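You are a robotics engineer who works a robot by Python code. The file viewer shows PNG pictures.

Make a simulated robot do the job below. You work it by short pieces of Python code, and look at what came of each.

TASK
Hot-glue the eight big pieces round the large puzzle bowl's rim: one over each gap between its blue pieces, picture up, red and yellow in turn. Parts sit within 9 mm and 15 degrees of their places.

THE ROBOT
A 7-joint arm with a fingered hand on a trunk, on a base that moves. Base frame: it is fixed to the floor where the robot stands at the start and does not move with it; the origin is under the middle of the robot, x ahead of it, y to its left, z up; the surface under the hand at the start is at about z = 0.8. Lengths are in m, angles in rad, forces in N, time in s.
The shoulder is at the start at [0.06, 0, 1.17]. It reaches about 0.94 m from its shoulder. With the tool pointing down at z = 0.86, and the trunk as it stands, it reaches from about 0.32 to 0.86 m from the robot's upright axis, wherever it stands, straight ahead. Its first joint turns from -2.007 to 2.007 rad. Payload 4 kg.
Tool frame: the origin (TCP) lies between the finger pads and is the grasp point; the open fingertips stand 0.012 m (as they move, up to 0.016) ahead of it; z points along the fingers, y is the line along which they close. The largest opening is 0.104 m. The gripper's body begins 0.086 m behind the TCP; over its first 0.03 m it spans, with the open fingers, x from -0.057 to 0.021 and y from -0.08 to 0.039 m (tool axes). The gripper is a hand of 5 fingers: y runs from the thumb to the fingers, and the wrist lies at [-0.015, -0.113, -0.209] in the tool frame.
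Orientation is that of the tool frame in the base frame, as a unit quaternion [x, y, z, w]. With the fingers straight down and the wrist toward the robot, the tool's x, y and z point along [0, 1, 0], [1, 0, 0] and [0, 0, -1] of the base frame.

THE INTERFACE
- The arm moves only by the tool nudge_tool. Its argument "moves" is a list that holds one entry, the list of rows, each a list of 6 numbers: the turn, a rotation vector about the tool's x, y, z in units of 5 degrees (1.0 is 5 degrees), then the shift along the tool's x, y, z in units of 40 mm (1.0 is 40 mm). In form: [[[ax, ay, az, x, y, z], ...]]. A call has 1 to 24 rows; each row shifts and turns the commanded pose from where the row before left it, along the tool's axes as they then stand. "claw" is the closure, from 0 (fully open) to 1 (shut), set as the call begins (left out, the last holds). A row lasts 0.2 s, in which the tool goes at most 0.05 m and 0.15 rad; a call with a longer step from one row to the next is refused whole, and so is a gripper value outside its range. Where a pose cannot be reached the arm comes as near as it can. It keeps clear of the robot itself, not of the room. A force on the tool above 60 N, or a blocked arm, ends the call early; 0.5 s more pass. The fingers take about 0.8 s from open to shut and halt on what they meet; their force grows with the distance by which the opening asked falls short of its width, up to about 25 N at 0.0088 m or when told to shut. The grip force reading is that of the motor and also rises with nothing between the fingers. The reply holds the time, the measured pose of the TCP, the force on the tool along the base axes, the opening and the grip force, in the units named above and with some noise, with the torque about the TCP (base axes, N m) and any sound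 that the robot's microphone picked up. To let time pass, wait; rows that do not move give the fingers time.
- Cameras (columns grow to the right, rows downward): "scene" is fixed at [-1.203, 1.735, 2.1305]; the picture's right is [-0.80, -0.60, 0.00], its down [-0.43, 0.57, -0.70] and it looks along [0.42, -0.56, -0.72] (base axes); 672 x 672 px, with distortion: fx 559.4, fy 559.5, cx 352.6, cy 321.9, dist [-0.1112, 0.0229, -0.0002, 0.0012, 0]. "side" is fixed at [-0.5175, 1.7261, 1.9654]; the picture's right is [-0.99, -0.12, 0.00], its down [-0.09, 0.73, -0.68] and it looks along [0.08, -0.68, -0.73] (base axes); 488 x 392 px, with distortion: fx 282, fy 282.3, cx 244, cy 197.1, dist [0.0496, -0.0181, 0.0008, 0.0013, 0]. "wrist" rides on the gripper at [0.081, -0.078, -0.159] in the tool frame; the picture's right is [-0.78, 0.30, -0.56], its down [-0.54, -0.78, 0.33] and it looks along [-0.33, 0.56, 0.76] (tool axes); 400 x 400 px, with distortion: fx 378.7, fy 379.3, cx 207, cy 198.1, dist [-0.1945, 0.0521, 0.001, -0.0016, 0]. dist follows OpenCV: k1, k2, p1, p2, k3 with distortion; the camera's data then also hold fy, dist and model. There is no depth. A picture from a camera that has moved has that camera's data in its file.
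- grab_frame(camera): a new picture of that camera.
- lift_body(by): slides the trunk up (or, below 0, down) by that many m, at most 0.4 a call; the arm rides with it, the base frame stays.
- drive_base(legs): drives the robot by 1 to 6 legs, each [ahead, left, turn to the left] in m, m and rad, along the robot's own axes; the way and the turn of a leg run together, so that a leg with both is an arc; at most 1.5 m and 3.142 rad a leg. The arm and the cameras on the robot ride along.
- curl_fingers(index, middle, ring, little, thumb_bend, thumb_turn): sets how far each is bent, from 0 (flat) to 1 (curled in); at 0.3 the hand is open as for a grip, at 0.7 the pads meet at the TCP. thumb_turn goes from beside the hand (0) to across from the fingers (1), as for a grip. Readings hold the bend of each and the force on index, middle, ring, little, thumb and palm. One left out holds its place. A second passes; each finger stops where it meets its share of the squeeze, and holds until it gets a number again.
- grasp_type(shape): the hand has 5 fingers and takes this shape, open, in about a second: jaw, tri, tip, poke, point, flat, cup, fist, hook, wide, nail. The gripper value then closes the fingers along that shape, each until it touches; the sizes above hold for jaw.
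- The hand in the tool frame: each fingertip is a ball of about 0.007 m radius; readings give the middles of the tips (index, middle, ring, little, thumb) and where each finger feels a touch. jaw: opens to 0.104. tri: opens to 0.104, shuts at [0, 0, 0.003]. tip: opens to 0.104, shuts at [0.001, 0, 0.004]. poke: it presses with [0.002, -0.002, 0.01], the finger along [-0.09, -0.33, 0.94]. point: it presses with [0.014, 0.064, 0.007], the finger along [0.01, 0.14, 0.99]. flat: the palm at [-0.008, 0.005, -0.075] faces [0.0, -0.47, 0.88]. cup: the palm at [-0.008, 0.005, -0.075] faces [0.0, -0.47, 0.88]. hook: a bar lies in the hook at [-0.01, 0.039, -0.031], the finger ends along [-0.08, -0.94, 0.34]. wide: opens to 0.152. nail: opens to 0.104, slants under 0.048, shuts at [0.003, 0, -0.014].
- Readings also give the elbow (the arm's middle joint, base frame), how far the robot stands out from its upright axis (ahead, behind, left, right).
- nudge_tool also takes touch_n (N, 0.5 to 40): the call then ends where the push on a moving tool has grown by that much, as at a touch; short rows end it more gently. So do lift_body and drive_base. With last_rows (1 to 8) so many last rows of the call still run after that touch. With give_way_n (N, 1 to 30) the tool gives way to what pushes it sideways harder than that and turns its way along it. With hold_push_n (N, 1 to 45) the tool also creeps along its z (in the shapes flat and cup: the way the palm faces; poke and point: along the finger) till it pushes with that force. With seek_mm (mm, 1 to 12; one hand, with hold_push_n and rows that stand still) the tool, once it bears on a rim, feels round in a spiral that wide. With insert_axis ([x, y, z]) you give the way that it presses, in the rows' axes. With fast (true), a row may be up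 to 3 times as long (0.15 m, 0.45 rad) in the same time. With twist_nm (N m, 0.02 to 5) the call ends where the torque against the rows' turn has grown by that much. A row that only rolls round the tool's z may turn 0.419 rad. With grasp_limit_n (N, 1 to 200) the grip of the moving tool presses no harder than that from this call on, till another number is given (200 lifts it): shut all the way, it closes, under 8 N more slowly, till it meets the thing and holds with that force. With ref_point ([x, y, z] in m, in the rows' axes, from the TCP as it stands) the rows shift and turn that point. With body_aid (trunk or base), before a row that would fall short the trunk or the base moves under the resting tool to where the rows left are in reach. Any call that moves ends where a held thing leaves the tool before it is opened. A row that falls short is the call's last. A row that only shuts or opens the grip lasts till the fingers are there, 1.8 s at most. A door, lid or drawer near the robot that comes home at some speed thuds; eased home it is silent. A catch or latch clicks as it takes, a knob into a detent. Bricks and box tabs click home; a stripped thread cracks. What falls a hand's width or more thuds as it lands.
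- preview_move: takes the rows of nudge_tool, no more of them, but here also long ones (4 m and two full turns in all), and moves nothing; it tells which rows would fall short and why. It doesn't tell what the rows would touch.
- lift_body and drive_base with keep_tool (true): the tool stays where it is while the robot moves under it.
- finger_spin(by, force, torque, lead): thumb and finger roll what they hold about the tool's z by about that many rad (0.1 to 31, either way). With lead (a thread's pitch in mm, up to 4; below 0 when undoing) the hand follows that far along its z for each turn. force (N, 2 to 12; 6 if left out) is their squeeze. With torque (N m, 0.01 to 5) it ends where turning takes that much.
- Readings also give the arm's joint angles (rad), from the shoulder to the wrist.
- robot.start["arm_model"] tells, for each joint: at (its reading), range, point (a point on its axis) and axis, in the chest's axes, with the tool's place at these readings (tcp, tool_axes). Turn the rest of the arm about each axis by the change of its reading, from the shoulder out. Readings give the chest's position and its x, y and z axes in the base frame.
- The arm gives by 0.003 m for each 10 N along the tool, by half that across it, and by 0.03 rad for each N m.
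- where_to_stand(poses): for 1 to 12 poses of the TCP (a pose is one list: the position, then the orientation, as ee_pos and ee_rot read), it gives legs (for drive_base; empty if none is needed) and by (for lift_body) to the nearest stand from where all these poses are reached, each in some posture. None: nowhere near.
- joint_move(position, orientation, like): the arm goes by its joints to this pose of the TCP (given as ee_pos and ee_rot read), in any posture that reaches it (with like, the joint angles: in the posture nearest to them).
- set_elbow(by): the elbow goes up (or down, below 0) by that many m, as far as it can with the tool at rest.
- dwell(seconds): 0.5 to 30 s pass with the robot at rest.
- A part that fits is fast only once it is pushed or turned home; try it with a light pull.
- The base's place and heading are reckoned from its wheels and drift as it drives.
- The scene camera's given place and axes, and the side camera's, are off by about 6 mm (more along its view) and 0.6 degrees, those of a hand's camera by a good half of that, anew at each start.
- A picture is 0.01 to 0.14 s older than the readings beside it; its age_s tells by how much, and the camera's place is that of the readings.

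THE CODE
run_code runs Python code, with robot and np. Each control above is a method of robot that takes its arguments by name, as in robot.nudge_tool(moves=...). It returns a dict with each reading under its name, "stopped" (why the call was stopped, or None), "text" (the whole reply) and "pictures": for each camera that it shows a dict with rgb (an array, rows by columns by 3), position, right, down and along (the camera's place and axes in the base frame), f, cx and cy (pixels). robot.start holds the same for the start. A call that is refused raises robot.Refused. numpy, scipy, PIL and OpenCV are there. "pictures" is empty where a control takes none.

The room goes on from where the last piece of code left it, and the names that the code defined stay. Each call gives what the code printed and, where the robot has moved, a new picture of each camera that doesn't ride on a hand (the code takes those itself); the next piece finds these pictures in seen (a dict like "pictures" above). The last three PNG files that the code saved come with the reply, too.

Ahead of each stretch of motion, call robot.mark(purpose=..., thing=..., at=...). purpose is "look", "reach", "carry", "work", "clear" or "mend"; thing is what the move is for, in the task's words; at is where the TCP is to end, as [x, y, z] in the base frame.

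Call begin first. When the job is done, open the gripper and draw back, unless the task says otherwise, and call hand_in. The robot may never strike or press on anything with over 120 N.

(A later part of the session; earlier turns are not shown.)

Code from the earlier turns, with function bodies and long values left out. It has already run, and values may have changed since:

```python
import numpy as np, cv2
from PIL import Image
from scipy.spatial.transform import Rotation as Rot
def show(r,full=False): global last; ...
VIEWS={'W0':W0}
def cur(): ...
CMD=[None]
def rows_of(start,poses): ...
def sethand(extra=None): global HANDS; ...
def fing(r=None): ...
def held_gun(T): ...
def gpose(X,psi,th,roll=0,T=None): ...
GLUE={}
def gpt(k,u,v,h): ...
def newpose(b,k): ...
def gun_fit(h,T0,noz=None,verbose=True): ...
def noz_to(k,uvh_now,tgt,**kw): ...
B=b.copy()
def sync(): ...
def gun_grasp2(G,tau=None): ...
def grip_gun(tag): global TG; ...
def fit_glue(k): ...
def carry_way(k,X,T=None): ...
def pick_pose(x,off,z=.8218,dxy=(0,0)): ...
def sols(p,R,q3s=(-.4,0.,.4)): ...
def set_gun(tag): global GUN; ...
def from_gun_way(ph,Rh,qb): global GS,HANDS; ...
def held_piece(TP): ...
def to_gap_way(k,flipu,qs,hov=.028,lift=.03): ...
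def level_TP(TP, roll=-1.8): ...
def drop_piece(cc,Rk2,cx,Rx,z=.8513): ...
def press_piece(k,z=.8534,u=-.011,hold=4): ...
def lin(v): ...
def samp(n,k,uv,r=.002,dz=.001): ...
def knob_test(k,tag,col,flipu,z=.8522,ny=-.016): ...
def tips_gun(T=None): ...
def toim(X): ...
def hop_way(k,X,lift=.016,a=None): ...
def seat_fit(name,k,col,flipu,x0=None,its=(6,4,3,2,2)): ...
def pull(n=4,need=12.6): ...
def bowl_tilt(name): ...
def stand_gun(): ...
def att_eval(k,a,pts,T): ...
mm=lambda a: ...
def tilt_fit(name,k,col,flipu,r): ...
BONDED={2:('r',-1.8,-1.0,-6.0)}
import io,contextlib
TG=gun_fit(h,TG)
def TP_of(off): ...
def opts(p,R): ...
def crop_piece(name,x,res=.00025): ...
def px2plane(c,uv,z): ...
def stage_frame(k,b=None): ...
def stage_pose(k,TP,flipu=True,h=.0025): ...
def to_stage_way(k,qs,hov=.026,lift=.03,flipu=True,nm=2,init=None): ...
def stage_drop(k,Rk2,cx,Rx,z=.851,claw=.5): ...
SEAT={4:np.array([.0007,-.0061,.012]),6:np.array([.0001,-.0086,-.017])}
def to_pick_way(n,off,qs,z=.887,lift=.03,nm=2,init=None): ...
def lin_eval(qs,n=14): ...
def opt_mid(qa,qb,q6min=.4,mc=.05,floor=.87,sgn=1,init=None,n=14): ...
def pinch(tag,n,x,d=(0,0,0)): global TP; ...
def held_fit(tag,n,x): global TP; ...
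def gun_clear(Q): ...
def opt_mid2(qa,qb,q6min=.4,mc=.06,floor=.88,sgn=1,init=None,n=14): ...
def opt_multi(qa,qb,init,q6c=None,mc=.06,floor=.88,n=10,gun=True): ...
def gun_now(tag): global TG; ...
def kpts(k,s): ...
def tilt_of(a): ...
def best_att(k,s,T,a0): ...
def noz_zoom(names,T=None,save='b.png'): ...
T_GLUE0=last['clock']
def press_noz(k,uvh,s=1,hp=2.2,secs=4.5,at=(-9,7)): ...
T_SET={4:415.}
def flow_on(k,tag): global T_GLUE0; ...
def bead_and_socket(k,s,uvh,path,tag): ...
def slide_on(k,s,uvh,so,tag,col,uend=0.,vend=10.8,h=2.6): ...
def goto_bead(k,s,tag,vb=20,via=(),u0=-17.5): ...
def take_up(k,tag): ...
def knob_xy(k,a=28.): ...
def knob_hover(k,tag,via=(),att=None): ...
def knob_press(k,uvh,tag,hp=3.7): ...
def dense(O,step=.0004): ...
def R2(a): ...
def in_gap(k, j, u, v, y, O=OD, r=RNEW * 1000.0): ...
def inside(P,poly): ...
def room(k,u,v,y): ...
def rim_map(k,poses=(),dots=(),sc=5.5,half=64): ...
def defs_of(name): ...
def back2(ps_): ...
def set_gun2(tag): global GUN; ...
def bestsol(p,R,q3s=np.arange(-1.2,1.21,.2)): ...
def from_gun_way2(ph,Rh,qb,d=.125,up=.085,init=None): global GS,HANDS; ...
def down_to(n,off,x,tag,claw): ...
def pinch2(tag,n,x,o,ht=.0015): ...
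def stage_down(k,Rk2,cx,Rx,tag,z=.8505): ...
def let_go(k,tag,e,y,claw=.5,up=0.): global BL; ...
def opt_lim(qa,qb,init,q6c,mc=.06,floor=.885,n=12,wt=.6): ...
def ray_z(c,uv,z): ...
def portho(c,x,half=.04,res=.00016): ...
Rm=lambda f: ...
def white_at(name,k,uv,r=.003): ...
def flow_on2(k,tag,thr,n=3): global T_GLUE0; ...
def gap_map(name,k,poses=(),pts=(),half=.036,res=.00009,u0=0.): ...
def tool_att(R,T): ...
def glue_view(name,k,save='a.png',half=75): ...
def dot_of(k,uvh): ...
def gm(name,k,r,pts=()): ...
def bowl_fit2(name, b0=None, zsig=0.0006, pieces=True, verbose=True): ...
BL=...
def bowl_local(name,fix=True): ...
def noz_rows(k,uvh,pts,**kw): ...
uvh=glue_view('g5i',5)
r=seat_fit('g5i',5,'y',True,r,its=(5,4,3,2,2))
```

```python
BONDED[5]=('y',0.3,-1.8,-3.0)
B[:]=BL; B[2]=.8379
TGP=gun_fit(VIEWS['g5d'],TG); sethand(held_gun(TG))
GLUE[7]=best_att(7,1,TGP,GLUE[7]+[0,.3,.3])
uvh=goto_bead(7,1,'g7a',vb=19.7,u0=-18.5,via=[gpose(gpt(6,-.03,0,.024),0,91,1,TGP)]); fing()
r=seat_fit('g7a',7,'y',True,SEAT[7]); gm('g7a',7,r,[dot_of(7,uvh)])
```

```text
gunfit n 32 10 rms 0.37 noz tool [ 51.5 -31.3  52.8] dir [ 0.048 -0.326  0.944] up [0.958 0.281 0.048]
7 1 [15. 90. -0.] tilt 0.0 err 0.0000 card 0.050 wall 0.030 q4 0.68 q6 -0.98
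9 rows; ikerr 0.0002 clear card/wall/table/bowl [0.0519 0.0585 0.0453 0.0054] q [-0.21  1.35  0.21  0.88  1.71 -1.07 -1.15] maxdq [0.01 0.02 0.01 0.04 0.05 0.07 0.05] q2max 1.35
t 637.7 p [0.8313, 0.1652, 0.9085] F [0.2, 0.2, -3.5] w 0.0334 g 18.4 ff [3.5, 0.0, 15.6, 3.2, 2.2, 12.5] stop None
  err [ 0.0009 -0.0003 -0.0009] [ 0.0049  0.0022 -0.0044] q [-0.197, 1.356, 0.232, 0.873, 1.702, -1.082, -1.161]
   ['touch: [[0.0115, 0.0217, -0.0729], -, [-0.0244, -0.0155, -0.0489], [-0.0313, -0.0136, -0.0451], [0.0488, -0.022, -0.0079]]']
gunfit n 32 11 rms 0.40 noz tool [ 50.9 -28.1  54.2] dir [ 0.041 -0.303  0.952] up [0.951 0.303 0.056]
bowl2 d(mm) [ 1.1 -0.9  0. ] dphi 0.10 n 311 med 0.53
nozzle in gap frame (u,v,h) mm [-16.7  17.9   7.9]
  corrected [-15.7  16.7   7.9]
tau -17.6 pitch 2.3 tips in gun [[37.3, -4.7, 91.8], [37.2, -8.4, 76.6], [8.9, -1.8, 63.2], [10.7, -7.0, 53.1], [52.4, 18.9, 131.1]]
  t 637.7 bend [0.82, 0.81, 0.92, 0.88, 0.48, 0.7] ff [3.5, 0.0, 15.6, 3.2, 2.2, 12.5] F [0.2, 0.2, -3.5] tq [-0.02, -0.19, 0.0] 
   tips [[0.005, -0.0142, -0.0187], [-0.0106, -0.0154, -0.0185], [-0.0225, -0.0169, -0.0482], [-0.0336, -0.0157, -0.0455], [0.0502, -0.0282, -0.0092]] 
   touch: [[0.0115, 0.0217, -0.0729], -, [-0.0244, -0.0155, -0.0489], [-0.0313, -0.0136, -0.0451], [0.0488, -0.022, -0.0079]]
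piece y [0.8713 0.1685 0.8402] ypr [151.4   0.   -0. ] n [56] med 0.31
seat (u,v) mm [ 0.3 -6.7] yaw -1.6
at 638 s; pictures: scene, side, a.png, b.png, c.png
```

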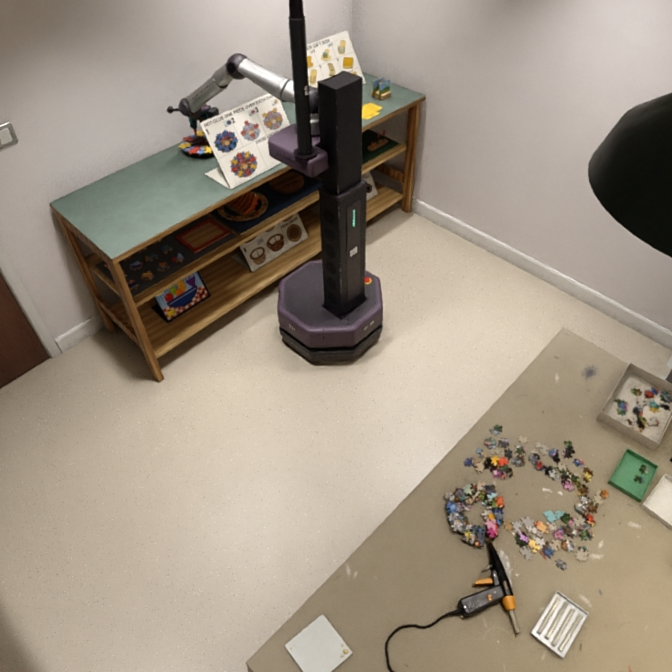

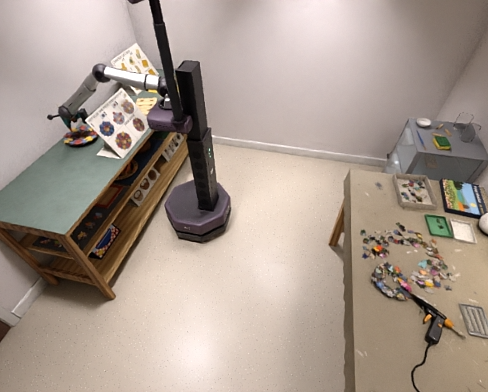

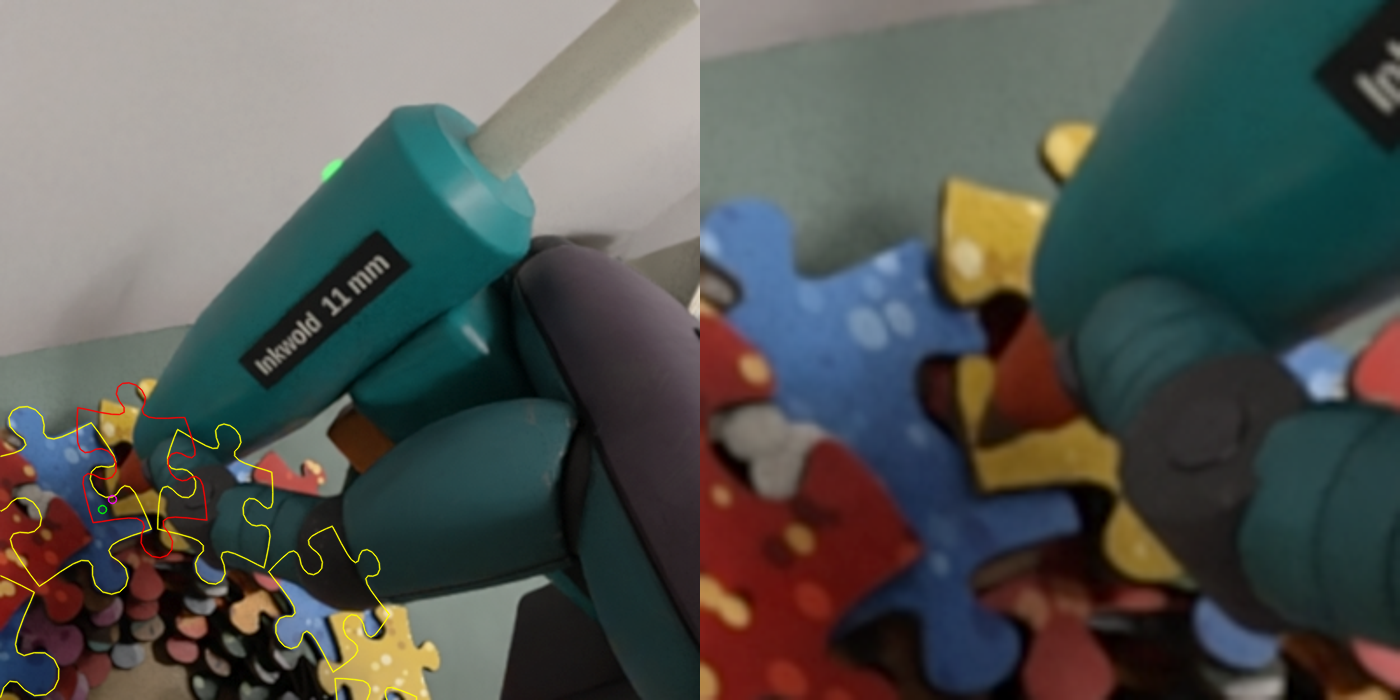

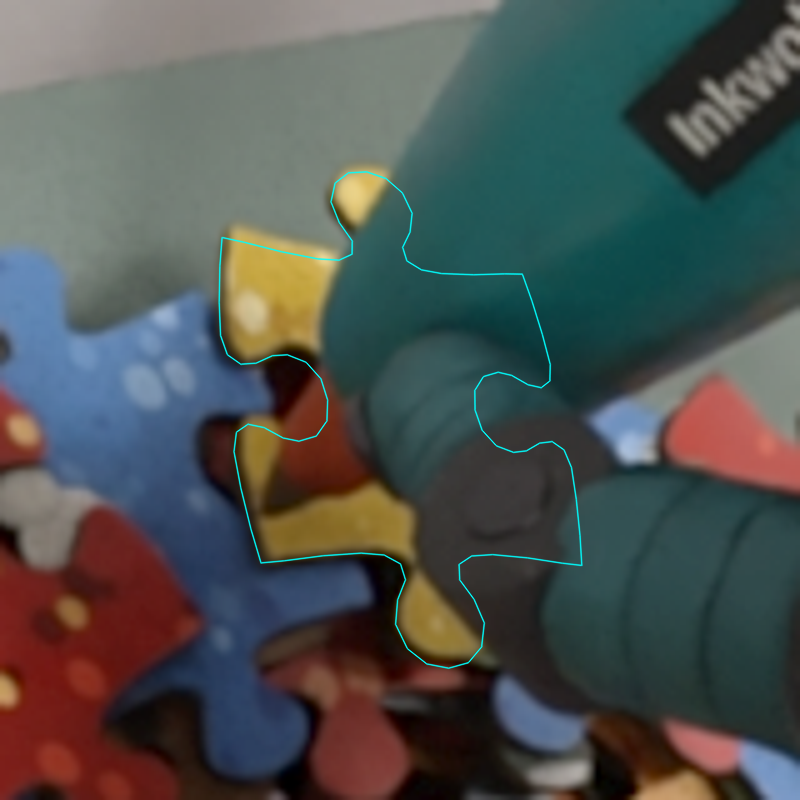

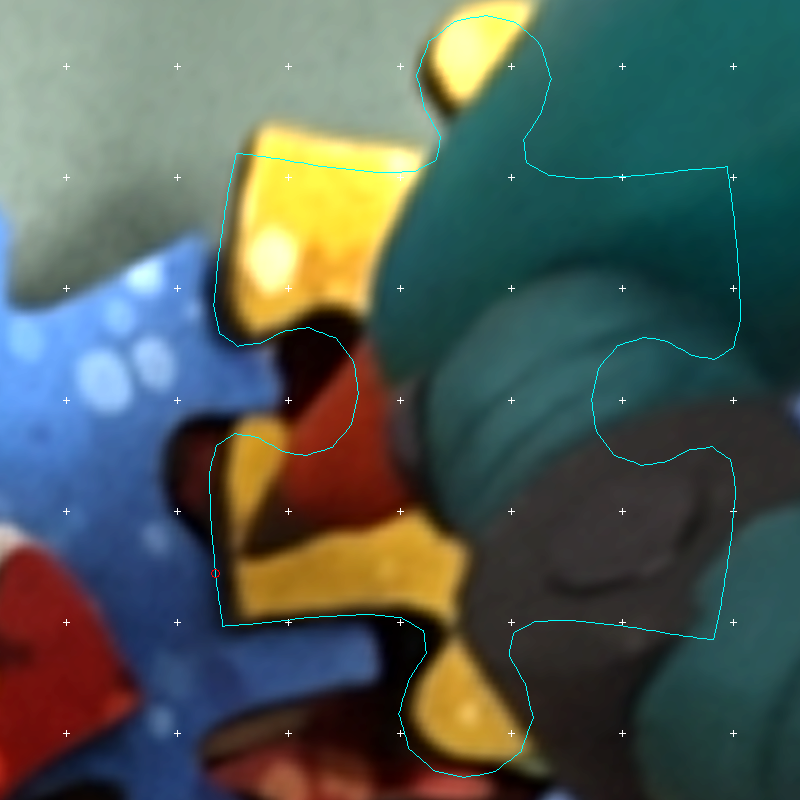

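```python
SEAT[7]=np.array([.0007,-.0071,np.radians(-1.5)])
def take_up2(k,tag,lim=12.3):
    robot.mark(purpose='work',thing='lay hot glue beside the yellow piece',at=cur()[0].round(3).tolist())
    for i in range(3):
        show(robot.curl_fingers(index=1,middle=1)); ff=last['finger forces']
        if ff[0]+ff[1]>=lim: break
    fing(); uvh=glue_view(tag,k); tips_gun(); d=dot_of(k,uvh); print('dot at',(d*1e3).round(1),'white',white_at(tag,k,d)); gm(tag,k,SEAT[k],[d]); return uvh
uvh=take_up2(7,'g7b')
```

```text
t 638.6 p [0.8312, 0.1659, 0.9078] F [-0.3, 0.5, -4.2] w 0.0349 g 25.2 ff [4.9, 8.5, 15.3, 0.0, 4.3, 17.5] stop None
  t 638.6 bend [0.84, 0.87, 0.92, 0.88, 0.47, 0.7] ff [4.9, 8.5, 15.3, 0.0, 4.3, 17.5] F [-0.1, -0.15, -3.62] tq [-0.06, -0.19, -0.02] 
   tips [[0.0041, -0.0159, -0.0235], [-0.009, -0.0212, -0.0288], [-0.0236, -0.0172, -0.0492], [-0.0342, -0.0151, -0.0449], [0.0501, -0.0285, -0.0089]] 
   touch: [[0.0114, 0.0225, -0.073], [-0.008, -0.0181, -0.0326], [-0.0243, -0.0161, -0.0499], -, [0.0488, -0.0229, -0.0082]]
gunfit n 32 11 rms 0.37 noz tool [ 50.5 -30.   53.5] dir [ 0.04  -0.319  0.947] up [0.95  0.307 0.063]
bowl2 d(mm) [ 1.  -0.1 -0.1] dphi 0.15 n 303 med 0.52
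nozzle in gap frame (u,v,h) mm [-18.2  17.5   7.2]
  corrected [-17.2  16.2   7.2]
tau -18.6 pitch 2.3 tips in gun [[33.5, -2.8, 90.7], [29.6, -0.5, 76.3], [8.5, -2.2, 62.4], [11.4, -8.7, 53.2], [53.2, 18.1, 131.5]]
dot at [-17.2  16.2   0. ] white 0.04
at 639 s; pictures: scene, side, a.png, c.png
```

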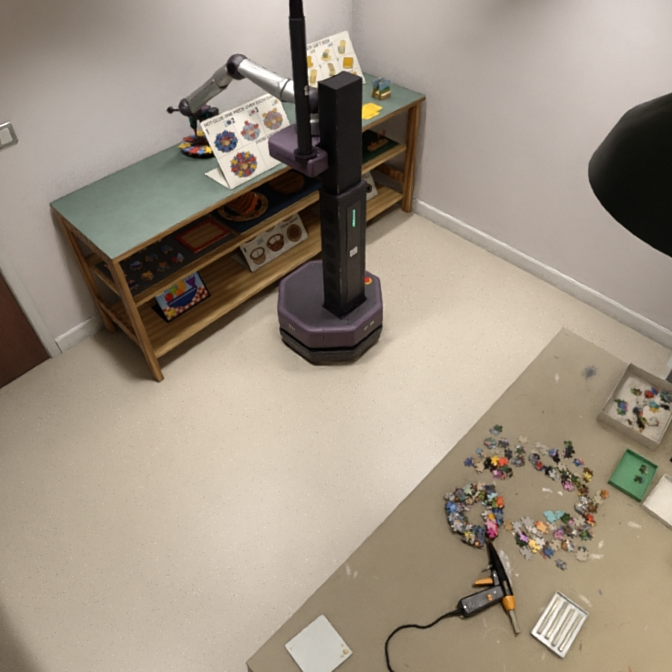

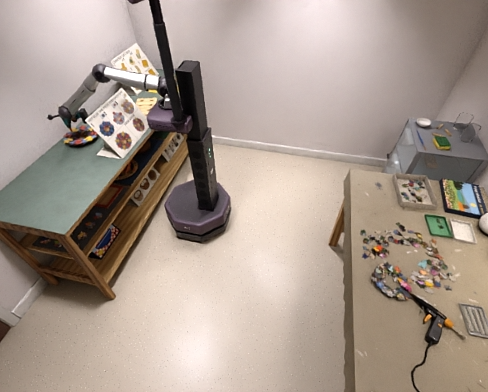

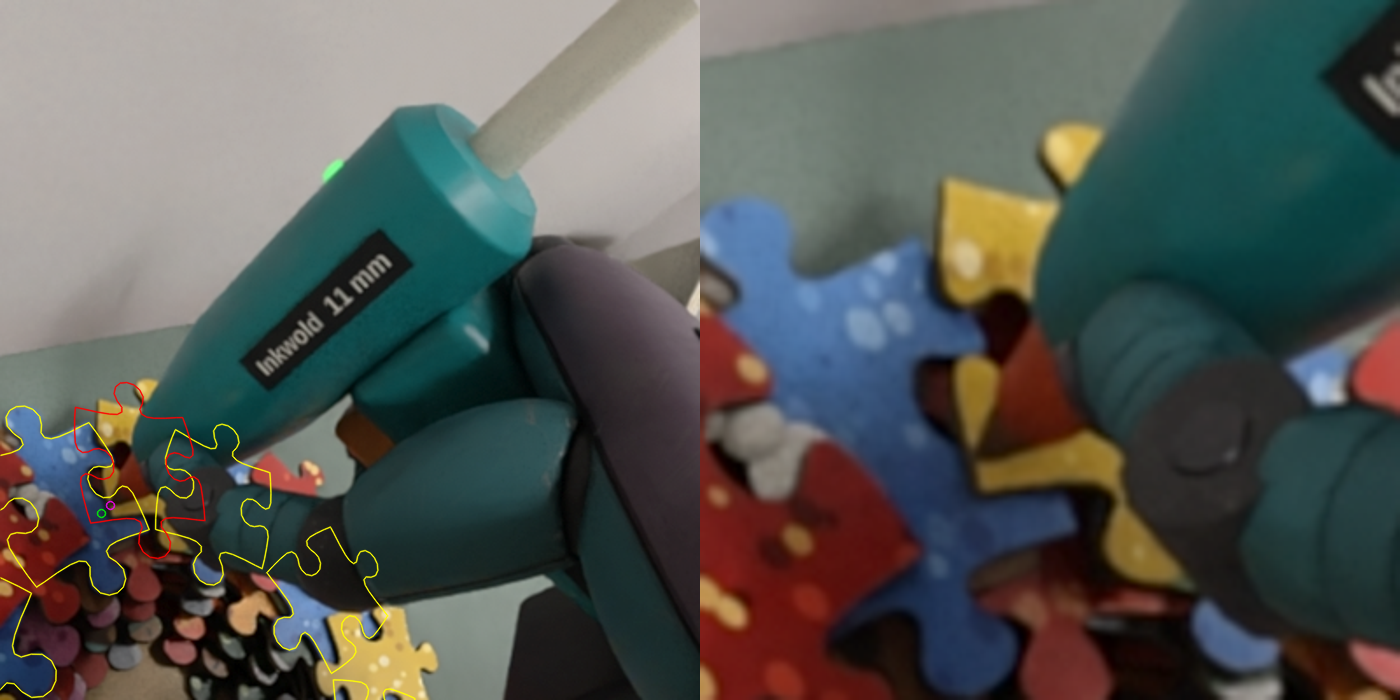

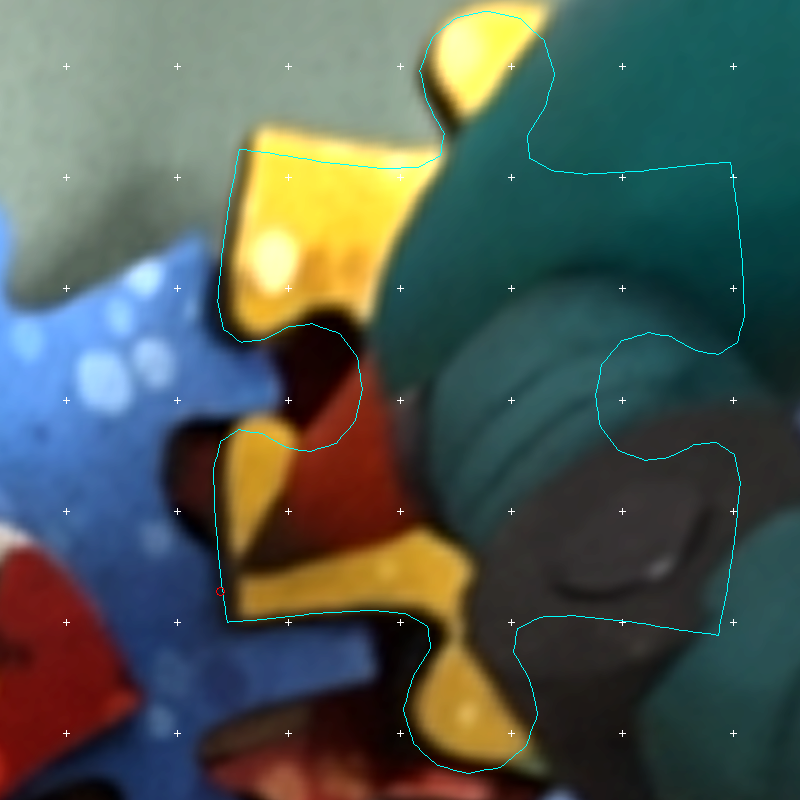

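```python
def flow_on3(k,tag,n=4):
    global T_GLUE0
    for i in range(n):
        r=robot.curl_fingers(index=1,middle=1); show(r); ff=last['finger forces']; T_GLUE0=last['clock']
        with contextlib.redirect_stdout(io.StringIO()): uvh=glue_view(tag,k)
        d=dot_of(k,uvh); w=white_at(tag,k,d); print('dot at',(d*1e3).round(1),'h %.1f'%(uvh[2]*1e3),'white',w)
        if w>.3 or 'click' in r['text'] or ff[0]+ff[1]>16.5: break
    tips_gun(); gm(tag,k,SEAT[k],[d]); return uvh
d=dot_of(7,uvh); noz_to(7,uvh,[uvh+mm([-17.3,19.5,0])-d+[0,0,.0075-uvh[2]]],v=.008,v0=1,v1=.7,pre=False)
uvh=flow_on3(7,'g7c')
```

```text
t 639.3 p [0.832, 0.1672, 0.9087] F [0.3, -0.5, -3.2] w 0.0347 g 25.0 ff [4.8, 9.0, 15.2, 0.0, 4.2, 17.7] stop None
  err [-0.0005 -0.0013 -0.0001] [-0.0075  0.0035 -0.0004] q [-0.202, 1.367, 0.234, 0.855, 1.703, -1.093, -1.171]
   ['touch: [[0.0122, 0.0218, -0.073], [-0.0087, -0.0185, -0.0327], [-0.0237, -0.0167, -0.0502], -, [0.0487, -0.0237, -0.0081]]']
t 640.1 p [0.8321, 0.1671, 0.9086] F [0.2, -0.2, -4.0] w 0.0347 g 23.7 ff [5.8, 7.7, 12.6, 2.4, 2.2, 16.9] stop None
dot at [-13.9  17.3   0. ] h 7.3 white 0.04
t 641.6 p [0.8321, 0.1671, 0.9086] F [0.4, 0.5, -4.0] w 0.0356 g 23.7 ff [7.2, 8.1, 10.6, 2.0, 2.4, 17.2] stop None
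dot at [-13.6  18.4   0. ] h 7.7 white 0.0
t 642.5 p [0.8321, 0.1671, 0.9086] F [-0.4, 0.8, -4.0] w 0.037 g 28.1 ff [10.4, 8.0, 14.4, 0.0, 3.4, 20.9] stop None
dot at [-14.9  18.5   0. ] h 7.6 white 0.28
tau -17.8 pitch 2.4 tips in gun [[27.2, -0.6, 89.0], [26.6, -1.2, 76.2], [9.0, -2.3, 62.1], [10.8, -8.1, 53.3], [52.9, 18.8, 130.8]]
at 643 s; pictures: scene, side, a.png, c.png
```

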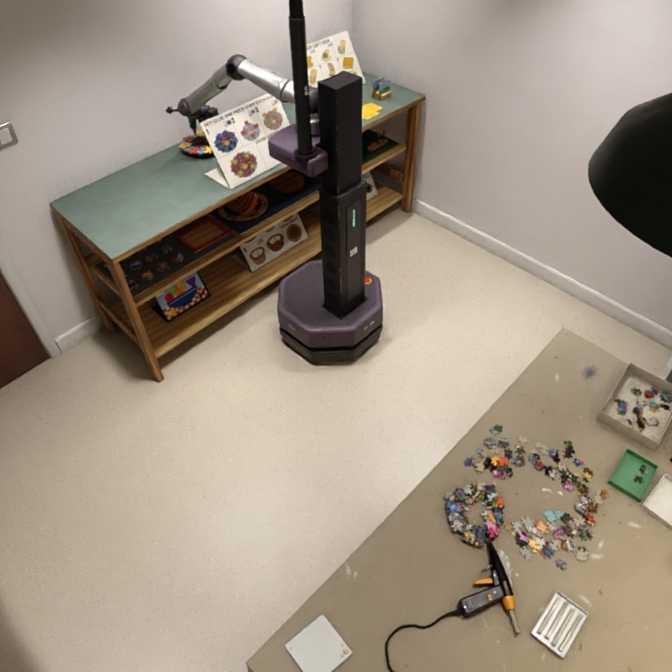

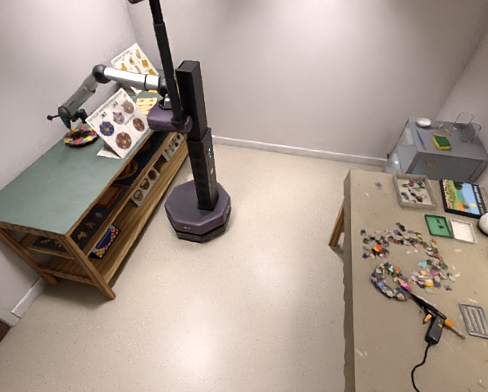

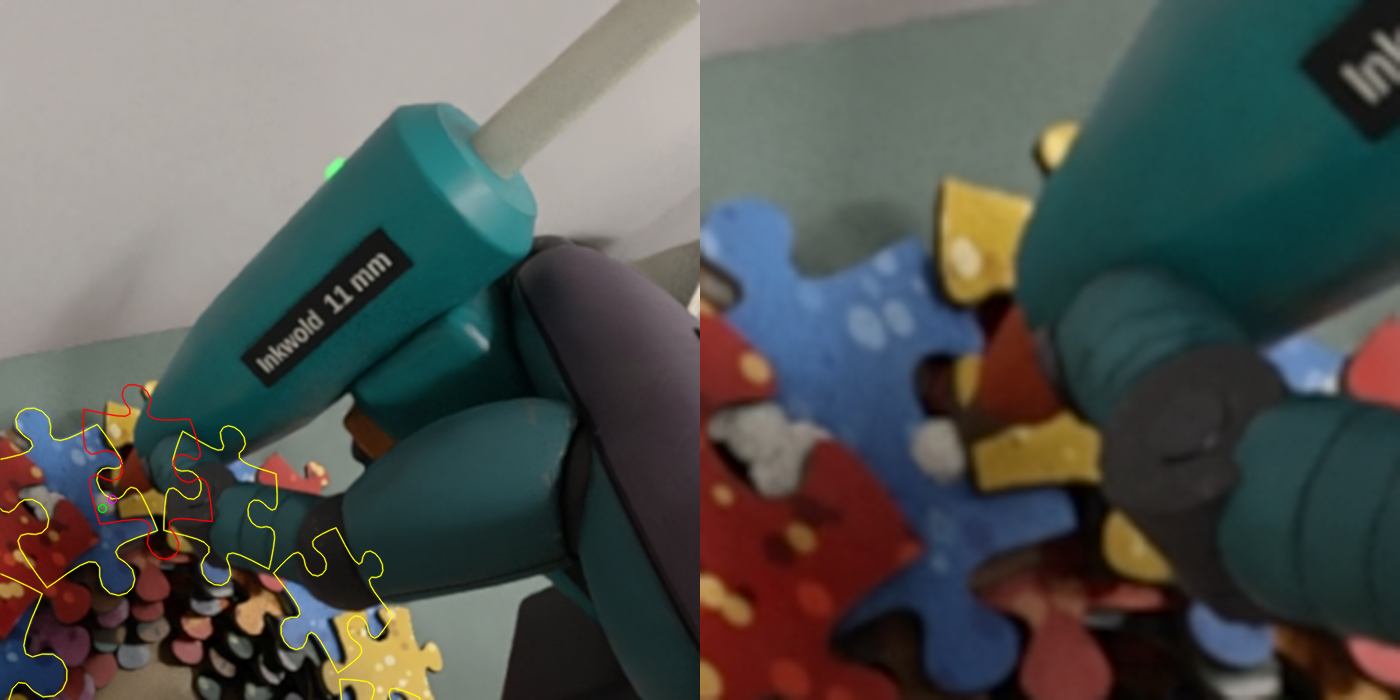

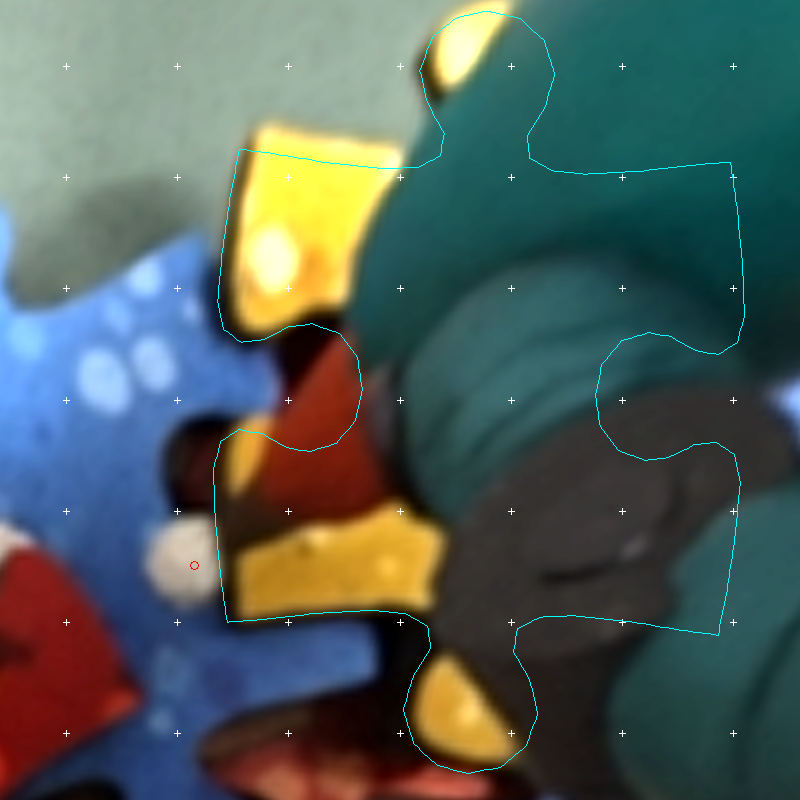

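```python
def bead_and_socket2(k,s,uvh,path,tag):
    off=dot_of(k,uvh)-uvh; off[2]=0; h0=uvh[2]*1e3; pts=[mm([u,s*v,7.4])-off for u,v in path]
    noz_to(k,uvh,pts,v=.0038,blend=.002,v0=1,v1=.8,pre=False)
    show(robot.curl_fingers(index=.82,middle=.815))
    uvh=glue_view(tag+'1',k); tips_gun(); assert np.linalg.norm(uvh-pts[-1])<.0065, (uvh,pts[-1])
    se=SEAT[k]; so=se[:2]+Rot.from_euler('z',se[2]).apply([0,-s*.0162,0])[:2]; e=uvh*1e3
    robot.mark(purpose='carry',thing='yellow piece onto the hot glue',at=(CMD[0][0]+newpose(B,k)[1]@(mm([0,-s*11,2.4])-uvh)).round(3).tolist())
    noz_to(k,uvh,[mm([e[0]-2,e[1]-s*6,10]),np.r_[so,.0098],np.r_[so,.0065]],v=.014,blend=.003,v0=.6,v1=.2,pre=False)
    uvh=glue_view(tag+'2',k); print('socket',(so*1e3).round(1),'age',last['clock']-T_GLUE0)
    r=seat_fit(tag+'2',k,'y',True,SEAT[k]); BL2=BL.copy(); A=gap_map(tag+'2',k,[(r[0]*1e3,r[1]*1e3,np.degrees(r[2]))],[uvh[:2]*1e3],res=.00011)
    BL[:]=bowl_fit2(tag+'1',verbose=False); A0=gap_map(tag+'1',k,[],[],res=.00011); BL[:]=BL2
    Image.fromarray(np.hstack([A0,A])).save('c.png'); return uvh,so,r
B[:]=BL; B[2]=.8379
uvh,so,r=bead_and_socket2(7,1,uvh,[(-9,21),(-2,21.3),(5,20),(14,19.3)],'g7d')
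```

```text
t 644.8 p [0.8588, 0.1551, 0.9085] F [-0.7, -0.5, -3.4] w 0.037 g 28.6 ff [10.4, 7.9, 14.3, 0.1, 3.1, 20.6] stop None
  err [ 0.0002 -0.0009 -0.0001] [-0.0075  0.0035 -0.0004] q [-0.19, 1.45, 0.255, 0.672, 1.721, -1.096, -1.292]
   ['touch: [[0.0042, -0.0117, -0.0337], [-0.0088, -0.0176, -0.0348], [-0.0249, -0.0157, -0.0494], -, [0.0493, -0.0222, -0.0085]]']
t 646.3 p [0.8588, 0.1553, 0.9084] F [0.4, -0.7, -4.2] w 0.0338 g 19.4 ff [8.4, 0.0, 12.7, 2.6, 1.7, 12.9] stop None
gunfit n 32 11 rms 0.43 noz tool [ 50.2 -23.6  55.7] dir [ 0.036 -0.274  0.961] up [0.947 0.317 0.055]
bowl2 d(mm) [-0.4  0.1  0. ] dphi -0.11 n 240 med 0.47
nozzle in gap frame (u,v,h) mm [17.1 18.5  7.5]
  corrected [18.1 17.2  7.5]
tau -15.9 pitch 2.1 tips in gun [[34.8, -3.5, 90.0], [39.3, -7.1, 78.5], [8.8, -2.6, 62.3], [10.2, -6.8, 52.8], [51.6, 19.5, 130.2]]
t 648.0 p [0.8245, 0.1283, 0.9074] F [-0.1, -0.1, -4.9] w 0.0328 g 17.9 ff [5.8, 0.0, 15.6, 0.0, 2.4, 12.4] stop None
  err [ 0.0002  0.0002 -0.0002] [-0.0075  0.0035 -0.0004] q [-0.152, 1.333, 0.188, 0.937, 1.688, -1.018, -1.134]
   ['touch: [[0.012, 0.0222, -0.0731], -, [-0.0254, -0.0157, -0.0484], -, [0.0482, -0.0194, -0.0079]]']
gunfit n 32 10 rms 0.34 noz tool [ 49.3 -24.8  55.9] dir [ 0.028 -0.284  0.959] up [0.947 0.314 0.065]
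bowl2 d(mm) [-0.3  0.9 -0.1] dphi 0.19 n 196 med 0.56
nozzle in gap frame (u,v,h) mm [ -2.3 -22.7   5.6]
  corrected [ -1.3 -24.    5.6]
socket [  0.3 -23.3] age 5.5
piece y [0.8704 0.1687 0.8402] ypr [151.5   0.    0. ] n [110] med 0.60
seat (u,v) mm [ 0.7 -7.6] yaw -1.6
at 648 s; pictures: scene, side, a.png, b.png, c.png
```

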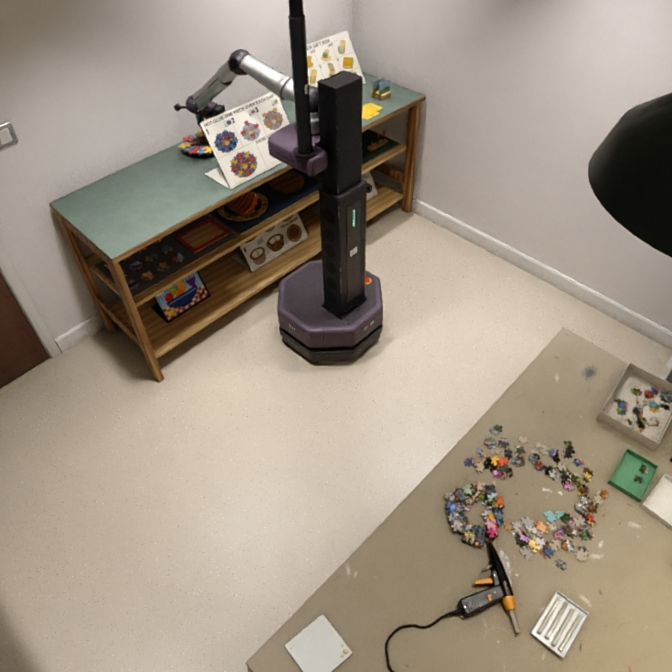

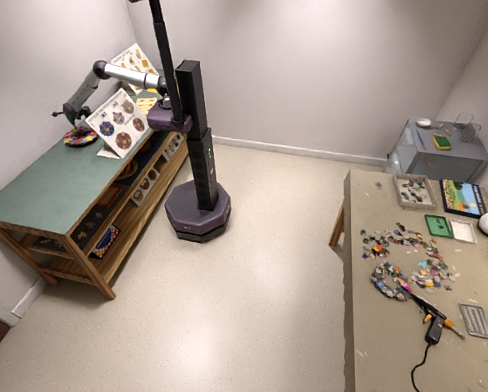

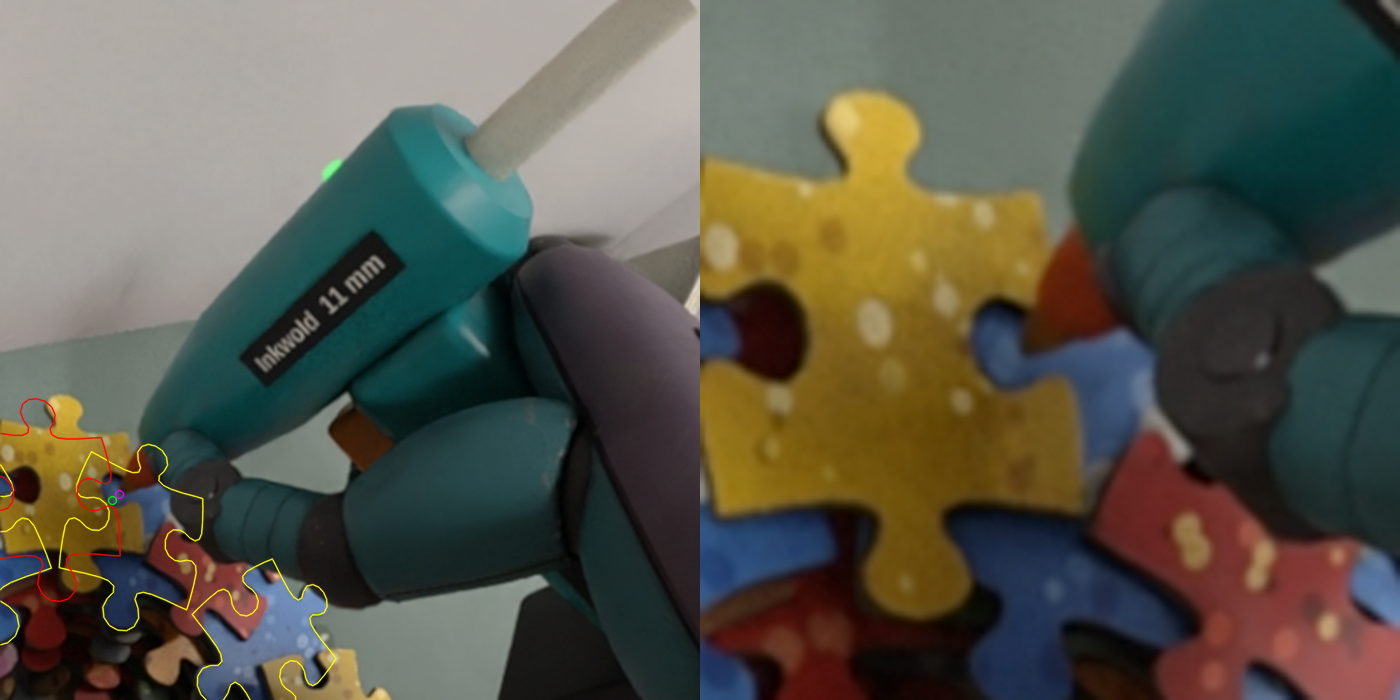

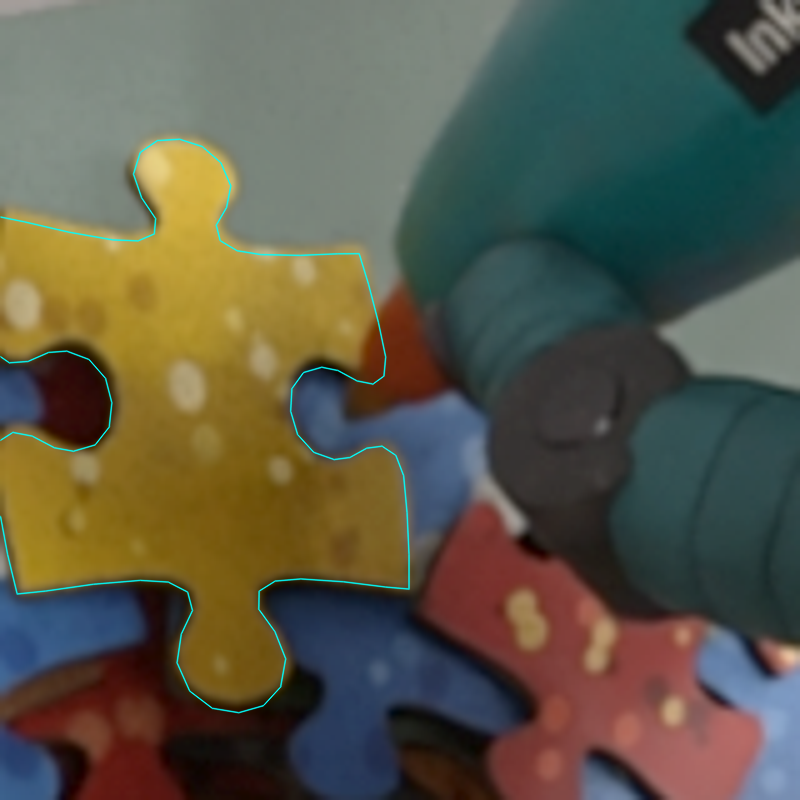

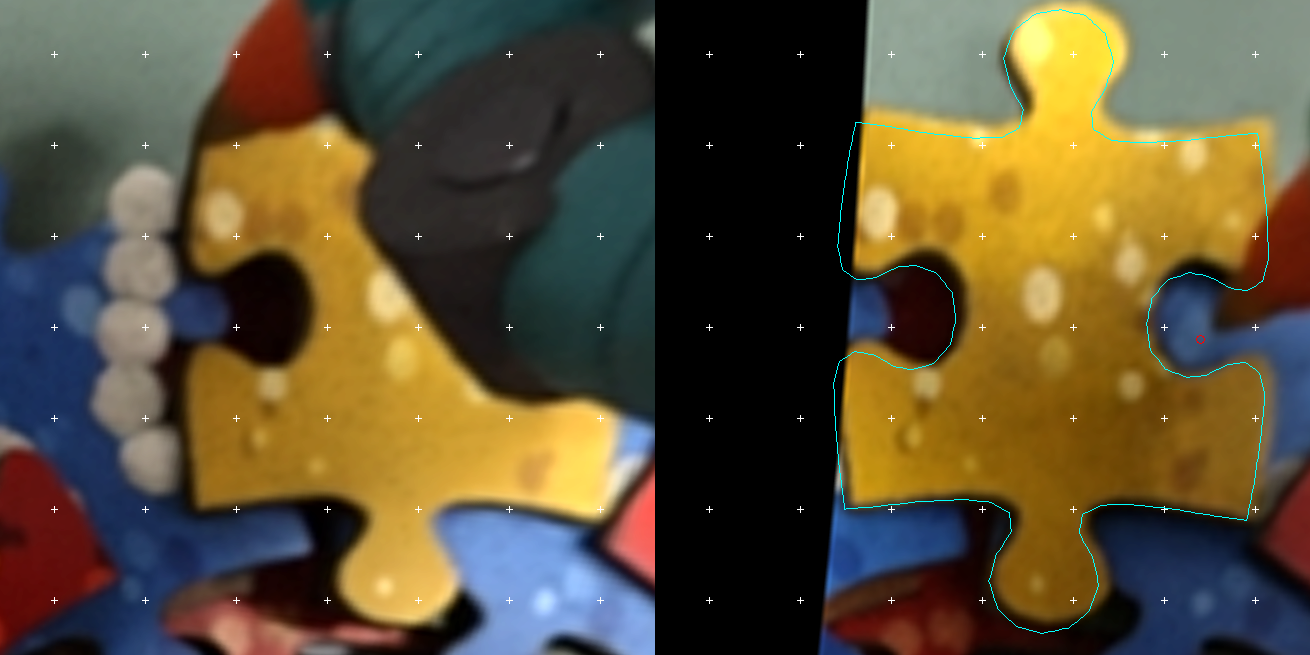

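View /tmp/c.png

```text
The path /tmp/c.png does not exist. Please provide a valid path.
```

```python
import inspect
import os
print(os.getcwd())
for n in 'abc':
    Image.open(n+'.png').save('x'+n+'.png')
print({k:v for k,v in last.items() if k not in('pictures',)})
```

```text
/workdir/runs/start0
{'stopped': None, 'text': "clock: 648.0\nee_pos: [0.8245, 0.1283, 0.9074]\nee_rot: [0.949, 0.268, 0.018, 0.165]\ncontact_force: [-0.1, -0.1, -4.9]\nft_torque: [-0.03, -0.17, 0.01]\ngrip_width: 0.0328\ngrasp_force: 17.9\nshape: fingers\nbend: [0.83, 0.81, 0.92, 0.88, 0.49, 0.7]\nfinger forces: [5.8, 0.0, 15.6, 0.0, 2.4, 12.4]\nfingertips: [[0.0043, -0.0144, -0.0195], [-0.0085, -0.015, -0.0161], [-0.024, -0.0173, -0.048], [-0.0338, -0.0154, -0.0456], [0.0494, -0.0261, -0.0087]]\ntouch: [[0.012, 0.0222, -0.0731], -, [-0.0254, -0.0157, -0.0484], -, [0.0482, -0.0194, -0.0079]]\njoint angles: [-0.152, 1.333, 0.188, 0.937, 1.688, -1.018, -1.134]\nelbow: [0.4621, 0.2082, 1.2922]\njoints allow a turn about the tool's z of: [0.524, -1.047]\ntrunk travel left (down, up): [-0.789, 0.201]\nrobot x, y, heading: [0.0622, 0.2033, -0.111]\nstands out: [0.8, 0.276, 0.276, 0.276]\nchest position: [0.0643, 0.2034, 1.2098]\nchest axes: [[0.9938, -0.1115, -0.0027], [0.1115, 0.9938, -0.001], [0.0028, 0.0007, 1.0]]", 'clock': 648.0, 'ee_pos': [0.8245, 0.1283, 0.9074], 'ee_rot': [0.949, 0.268, 0.018, 0.165], 'contact_force': [-0.1, -0.1, -4.9], 'ft_torque': [-0.03, -0.17, 0.01], 'grip_width': 0.0328, 'grasp_force': 17.9, 'shape': 'fingers', 'bend': [0.83, 0.81, 0.92, 0.88, 0.49, 0.7], 'finger forces': [5.8, 0.0, 15.6, 0.0, 2.4, 12.4], 'fingertips': [[0.0043, -0.0144, -0.0195], [-0.0085, -0.015, -0.0161], [-0.024, -0.0173, -0.048], [-0.0338, -0.0154, -0.0456], [0.0494, -0.0261, -0.0087]], 'touch':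 [[0.012, 0.0222, -0.0731], None, [-0.0254, -0.0157, -0.0484], None, [0.0482, -0.0194, -0.0079]], 'joint angles': [-0.152, 1.333, 0.188, 0.937, 1.688, -1.018, -1.134], 'elbow': [0.4621, 0.2082, 1.2922], "joints allow a turn about the tool's z of": [0.524, -1.047], 'trunk travel left (down, up)': [-0.789, 0.201], 'robot x, y, heading': [0.0622, 0.2033, -0.111], 'stands out': [0.8, 0.276, 0.276, 0.276], 'chest position': [0.0643, 0.2034, 1.2098], 'chest axes': [[0.9938, -0.1115, -0.0027], [0.1115, 0.9938, -0.001], [0.0028, 0.0007, 1.0]]}
at 648 s; pictures: xa.png, xb.png, xc.png
```

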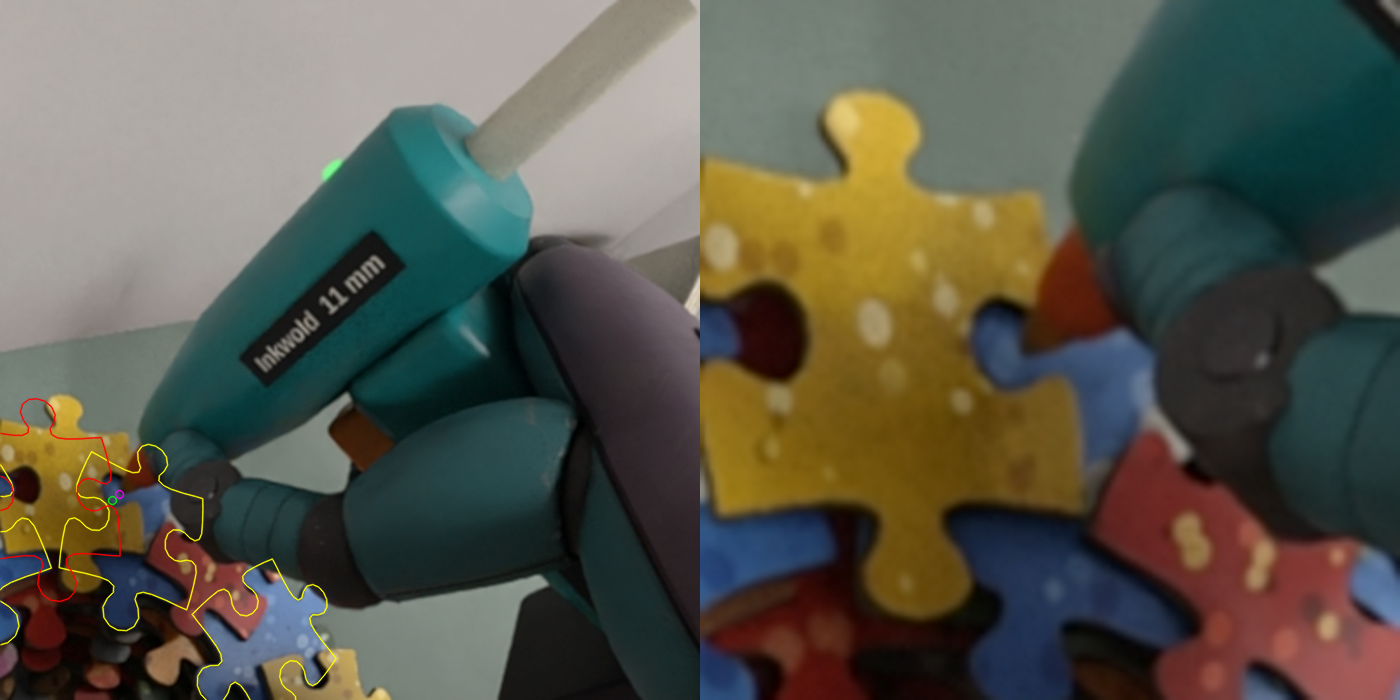

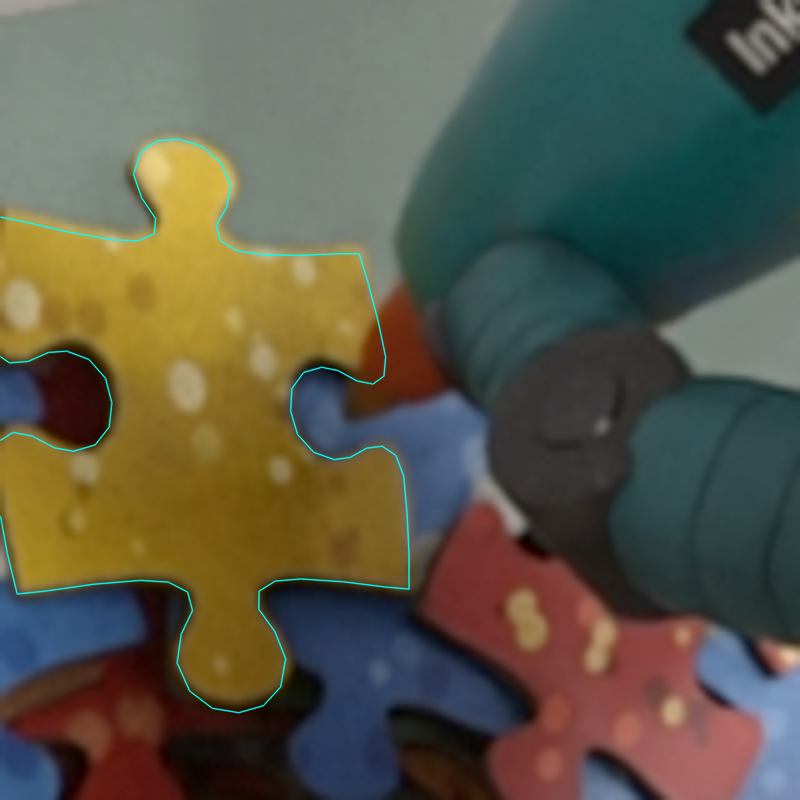

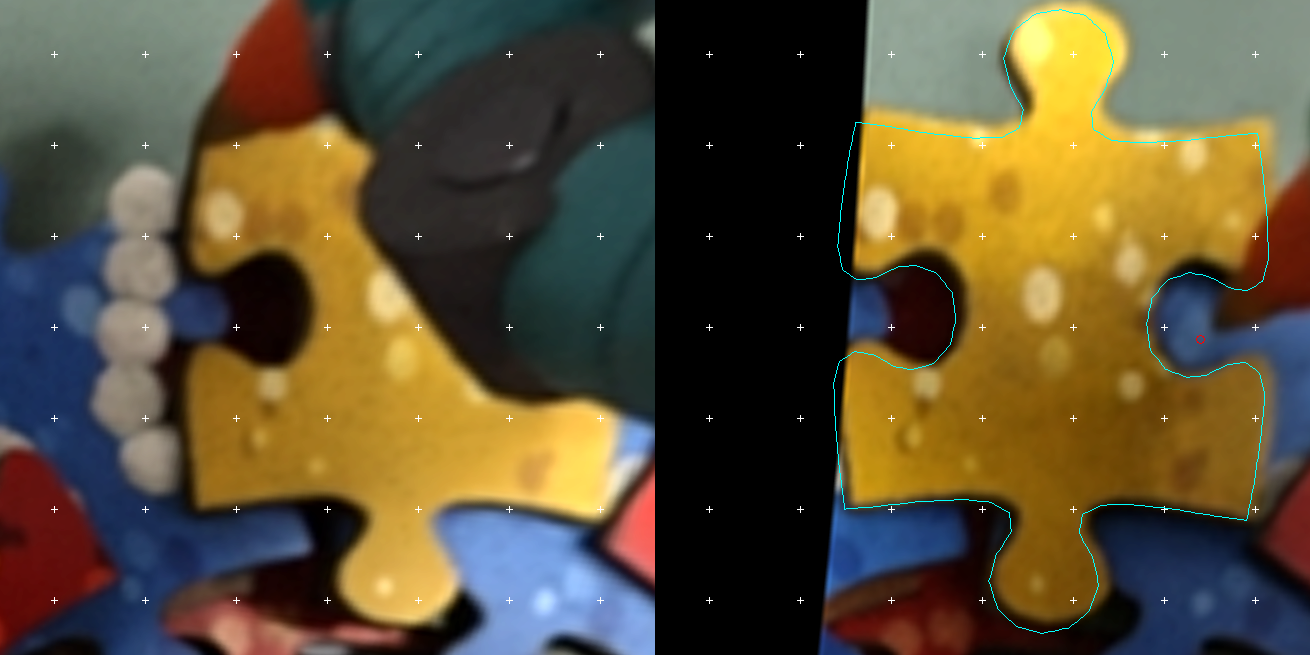

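```python
k=7;s=1
r_=noz_rows(k,uvh,[(0.1,-23.9,4.7),(.3,-23.7,3.0),(.3,-23.5,1.7),(.3,-23.5,1.7),(.3,-23.5,1.7)])
print(last.get('mean force'))
uvh2=glue_view('g7e',k); print('age',last['clock']-T_GLUE0)
r=seat_fit('g7e',k,'y',True,r); gm('g7e',k,r,[uvh2])
```

```text
t 649.1 p [0.8259, 0.128, 0.9032] F [0.0, -0.8, -3.8] w 0.0328 g 19.0 ff [6.5, 0.1, 15.6, 0.0, 2.4, 12.9] stop None
  err [-0.   0.2 -0.5]
[0.02, 0.12, -3.86]
gunfit n 32 10 rms 0.36 noz tool [ 49.3 -24.9  55.7] dir [ 0.028 -0.284  0.958] up [0.946 0.317 0.066]
bowl2 d(mm) [-0.3  0.9  0.1] dphi 0.16 n 190 med 0.49
nozzle in gap frame (u,v,h) mm [ -1.2 -22.    2.4]
  corrected [ -0.2 -23.3   2.4]
age 6.600000000000023
piece y [0.8705 0.1687 0.8403] ypr [151.5   0.    0. ] n [111] med 0.65
seat (u,v) mm [ 0.8 -7.5] yaw -1.5
at 649 s; pictures: scene, side, a.png, b.png, c.png
```

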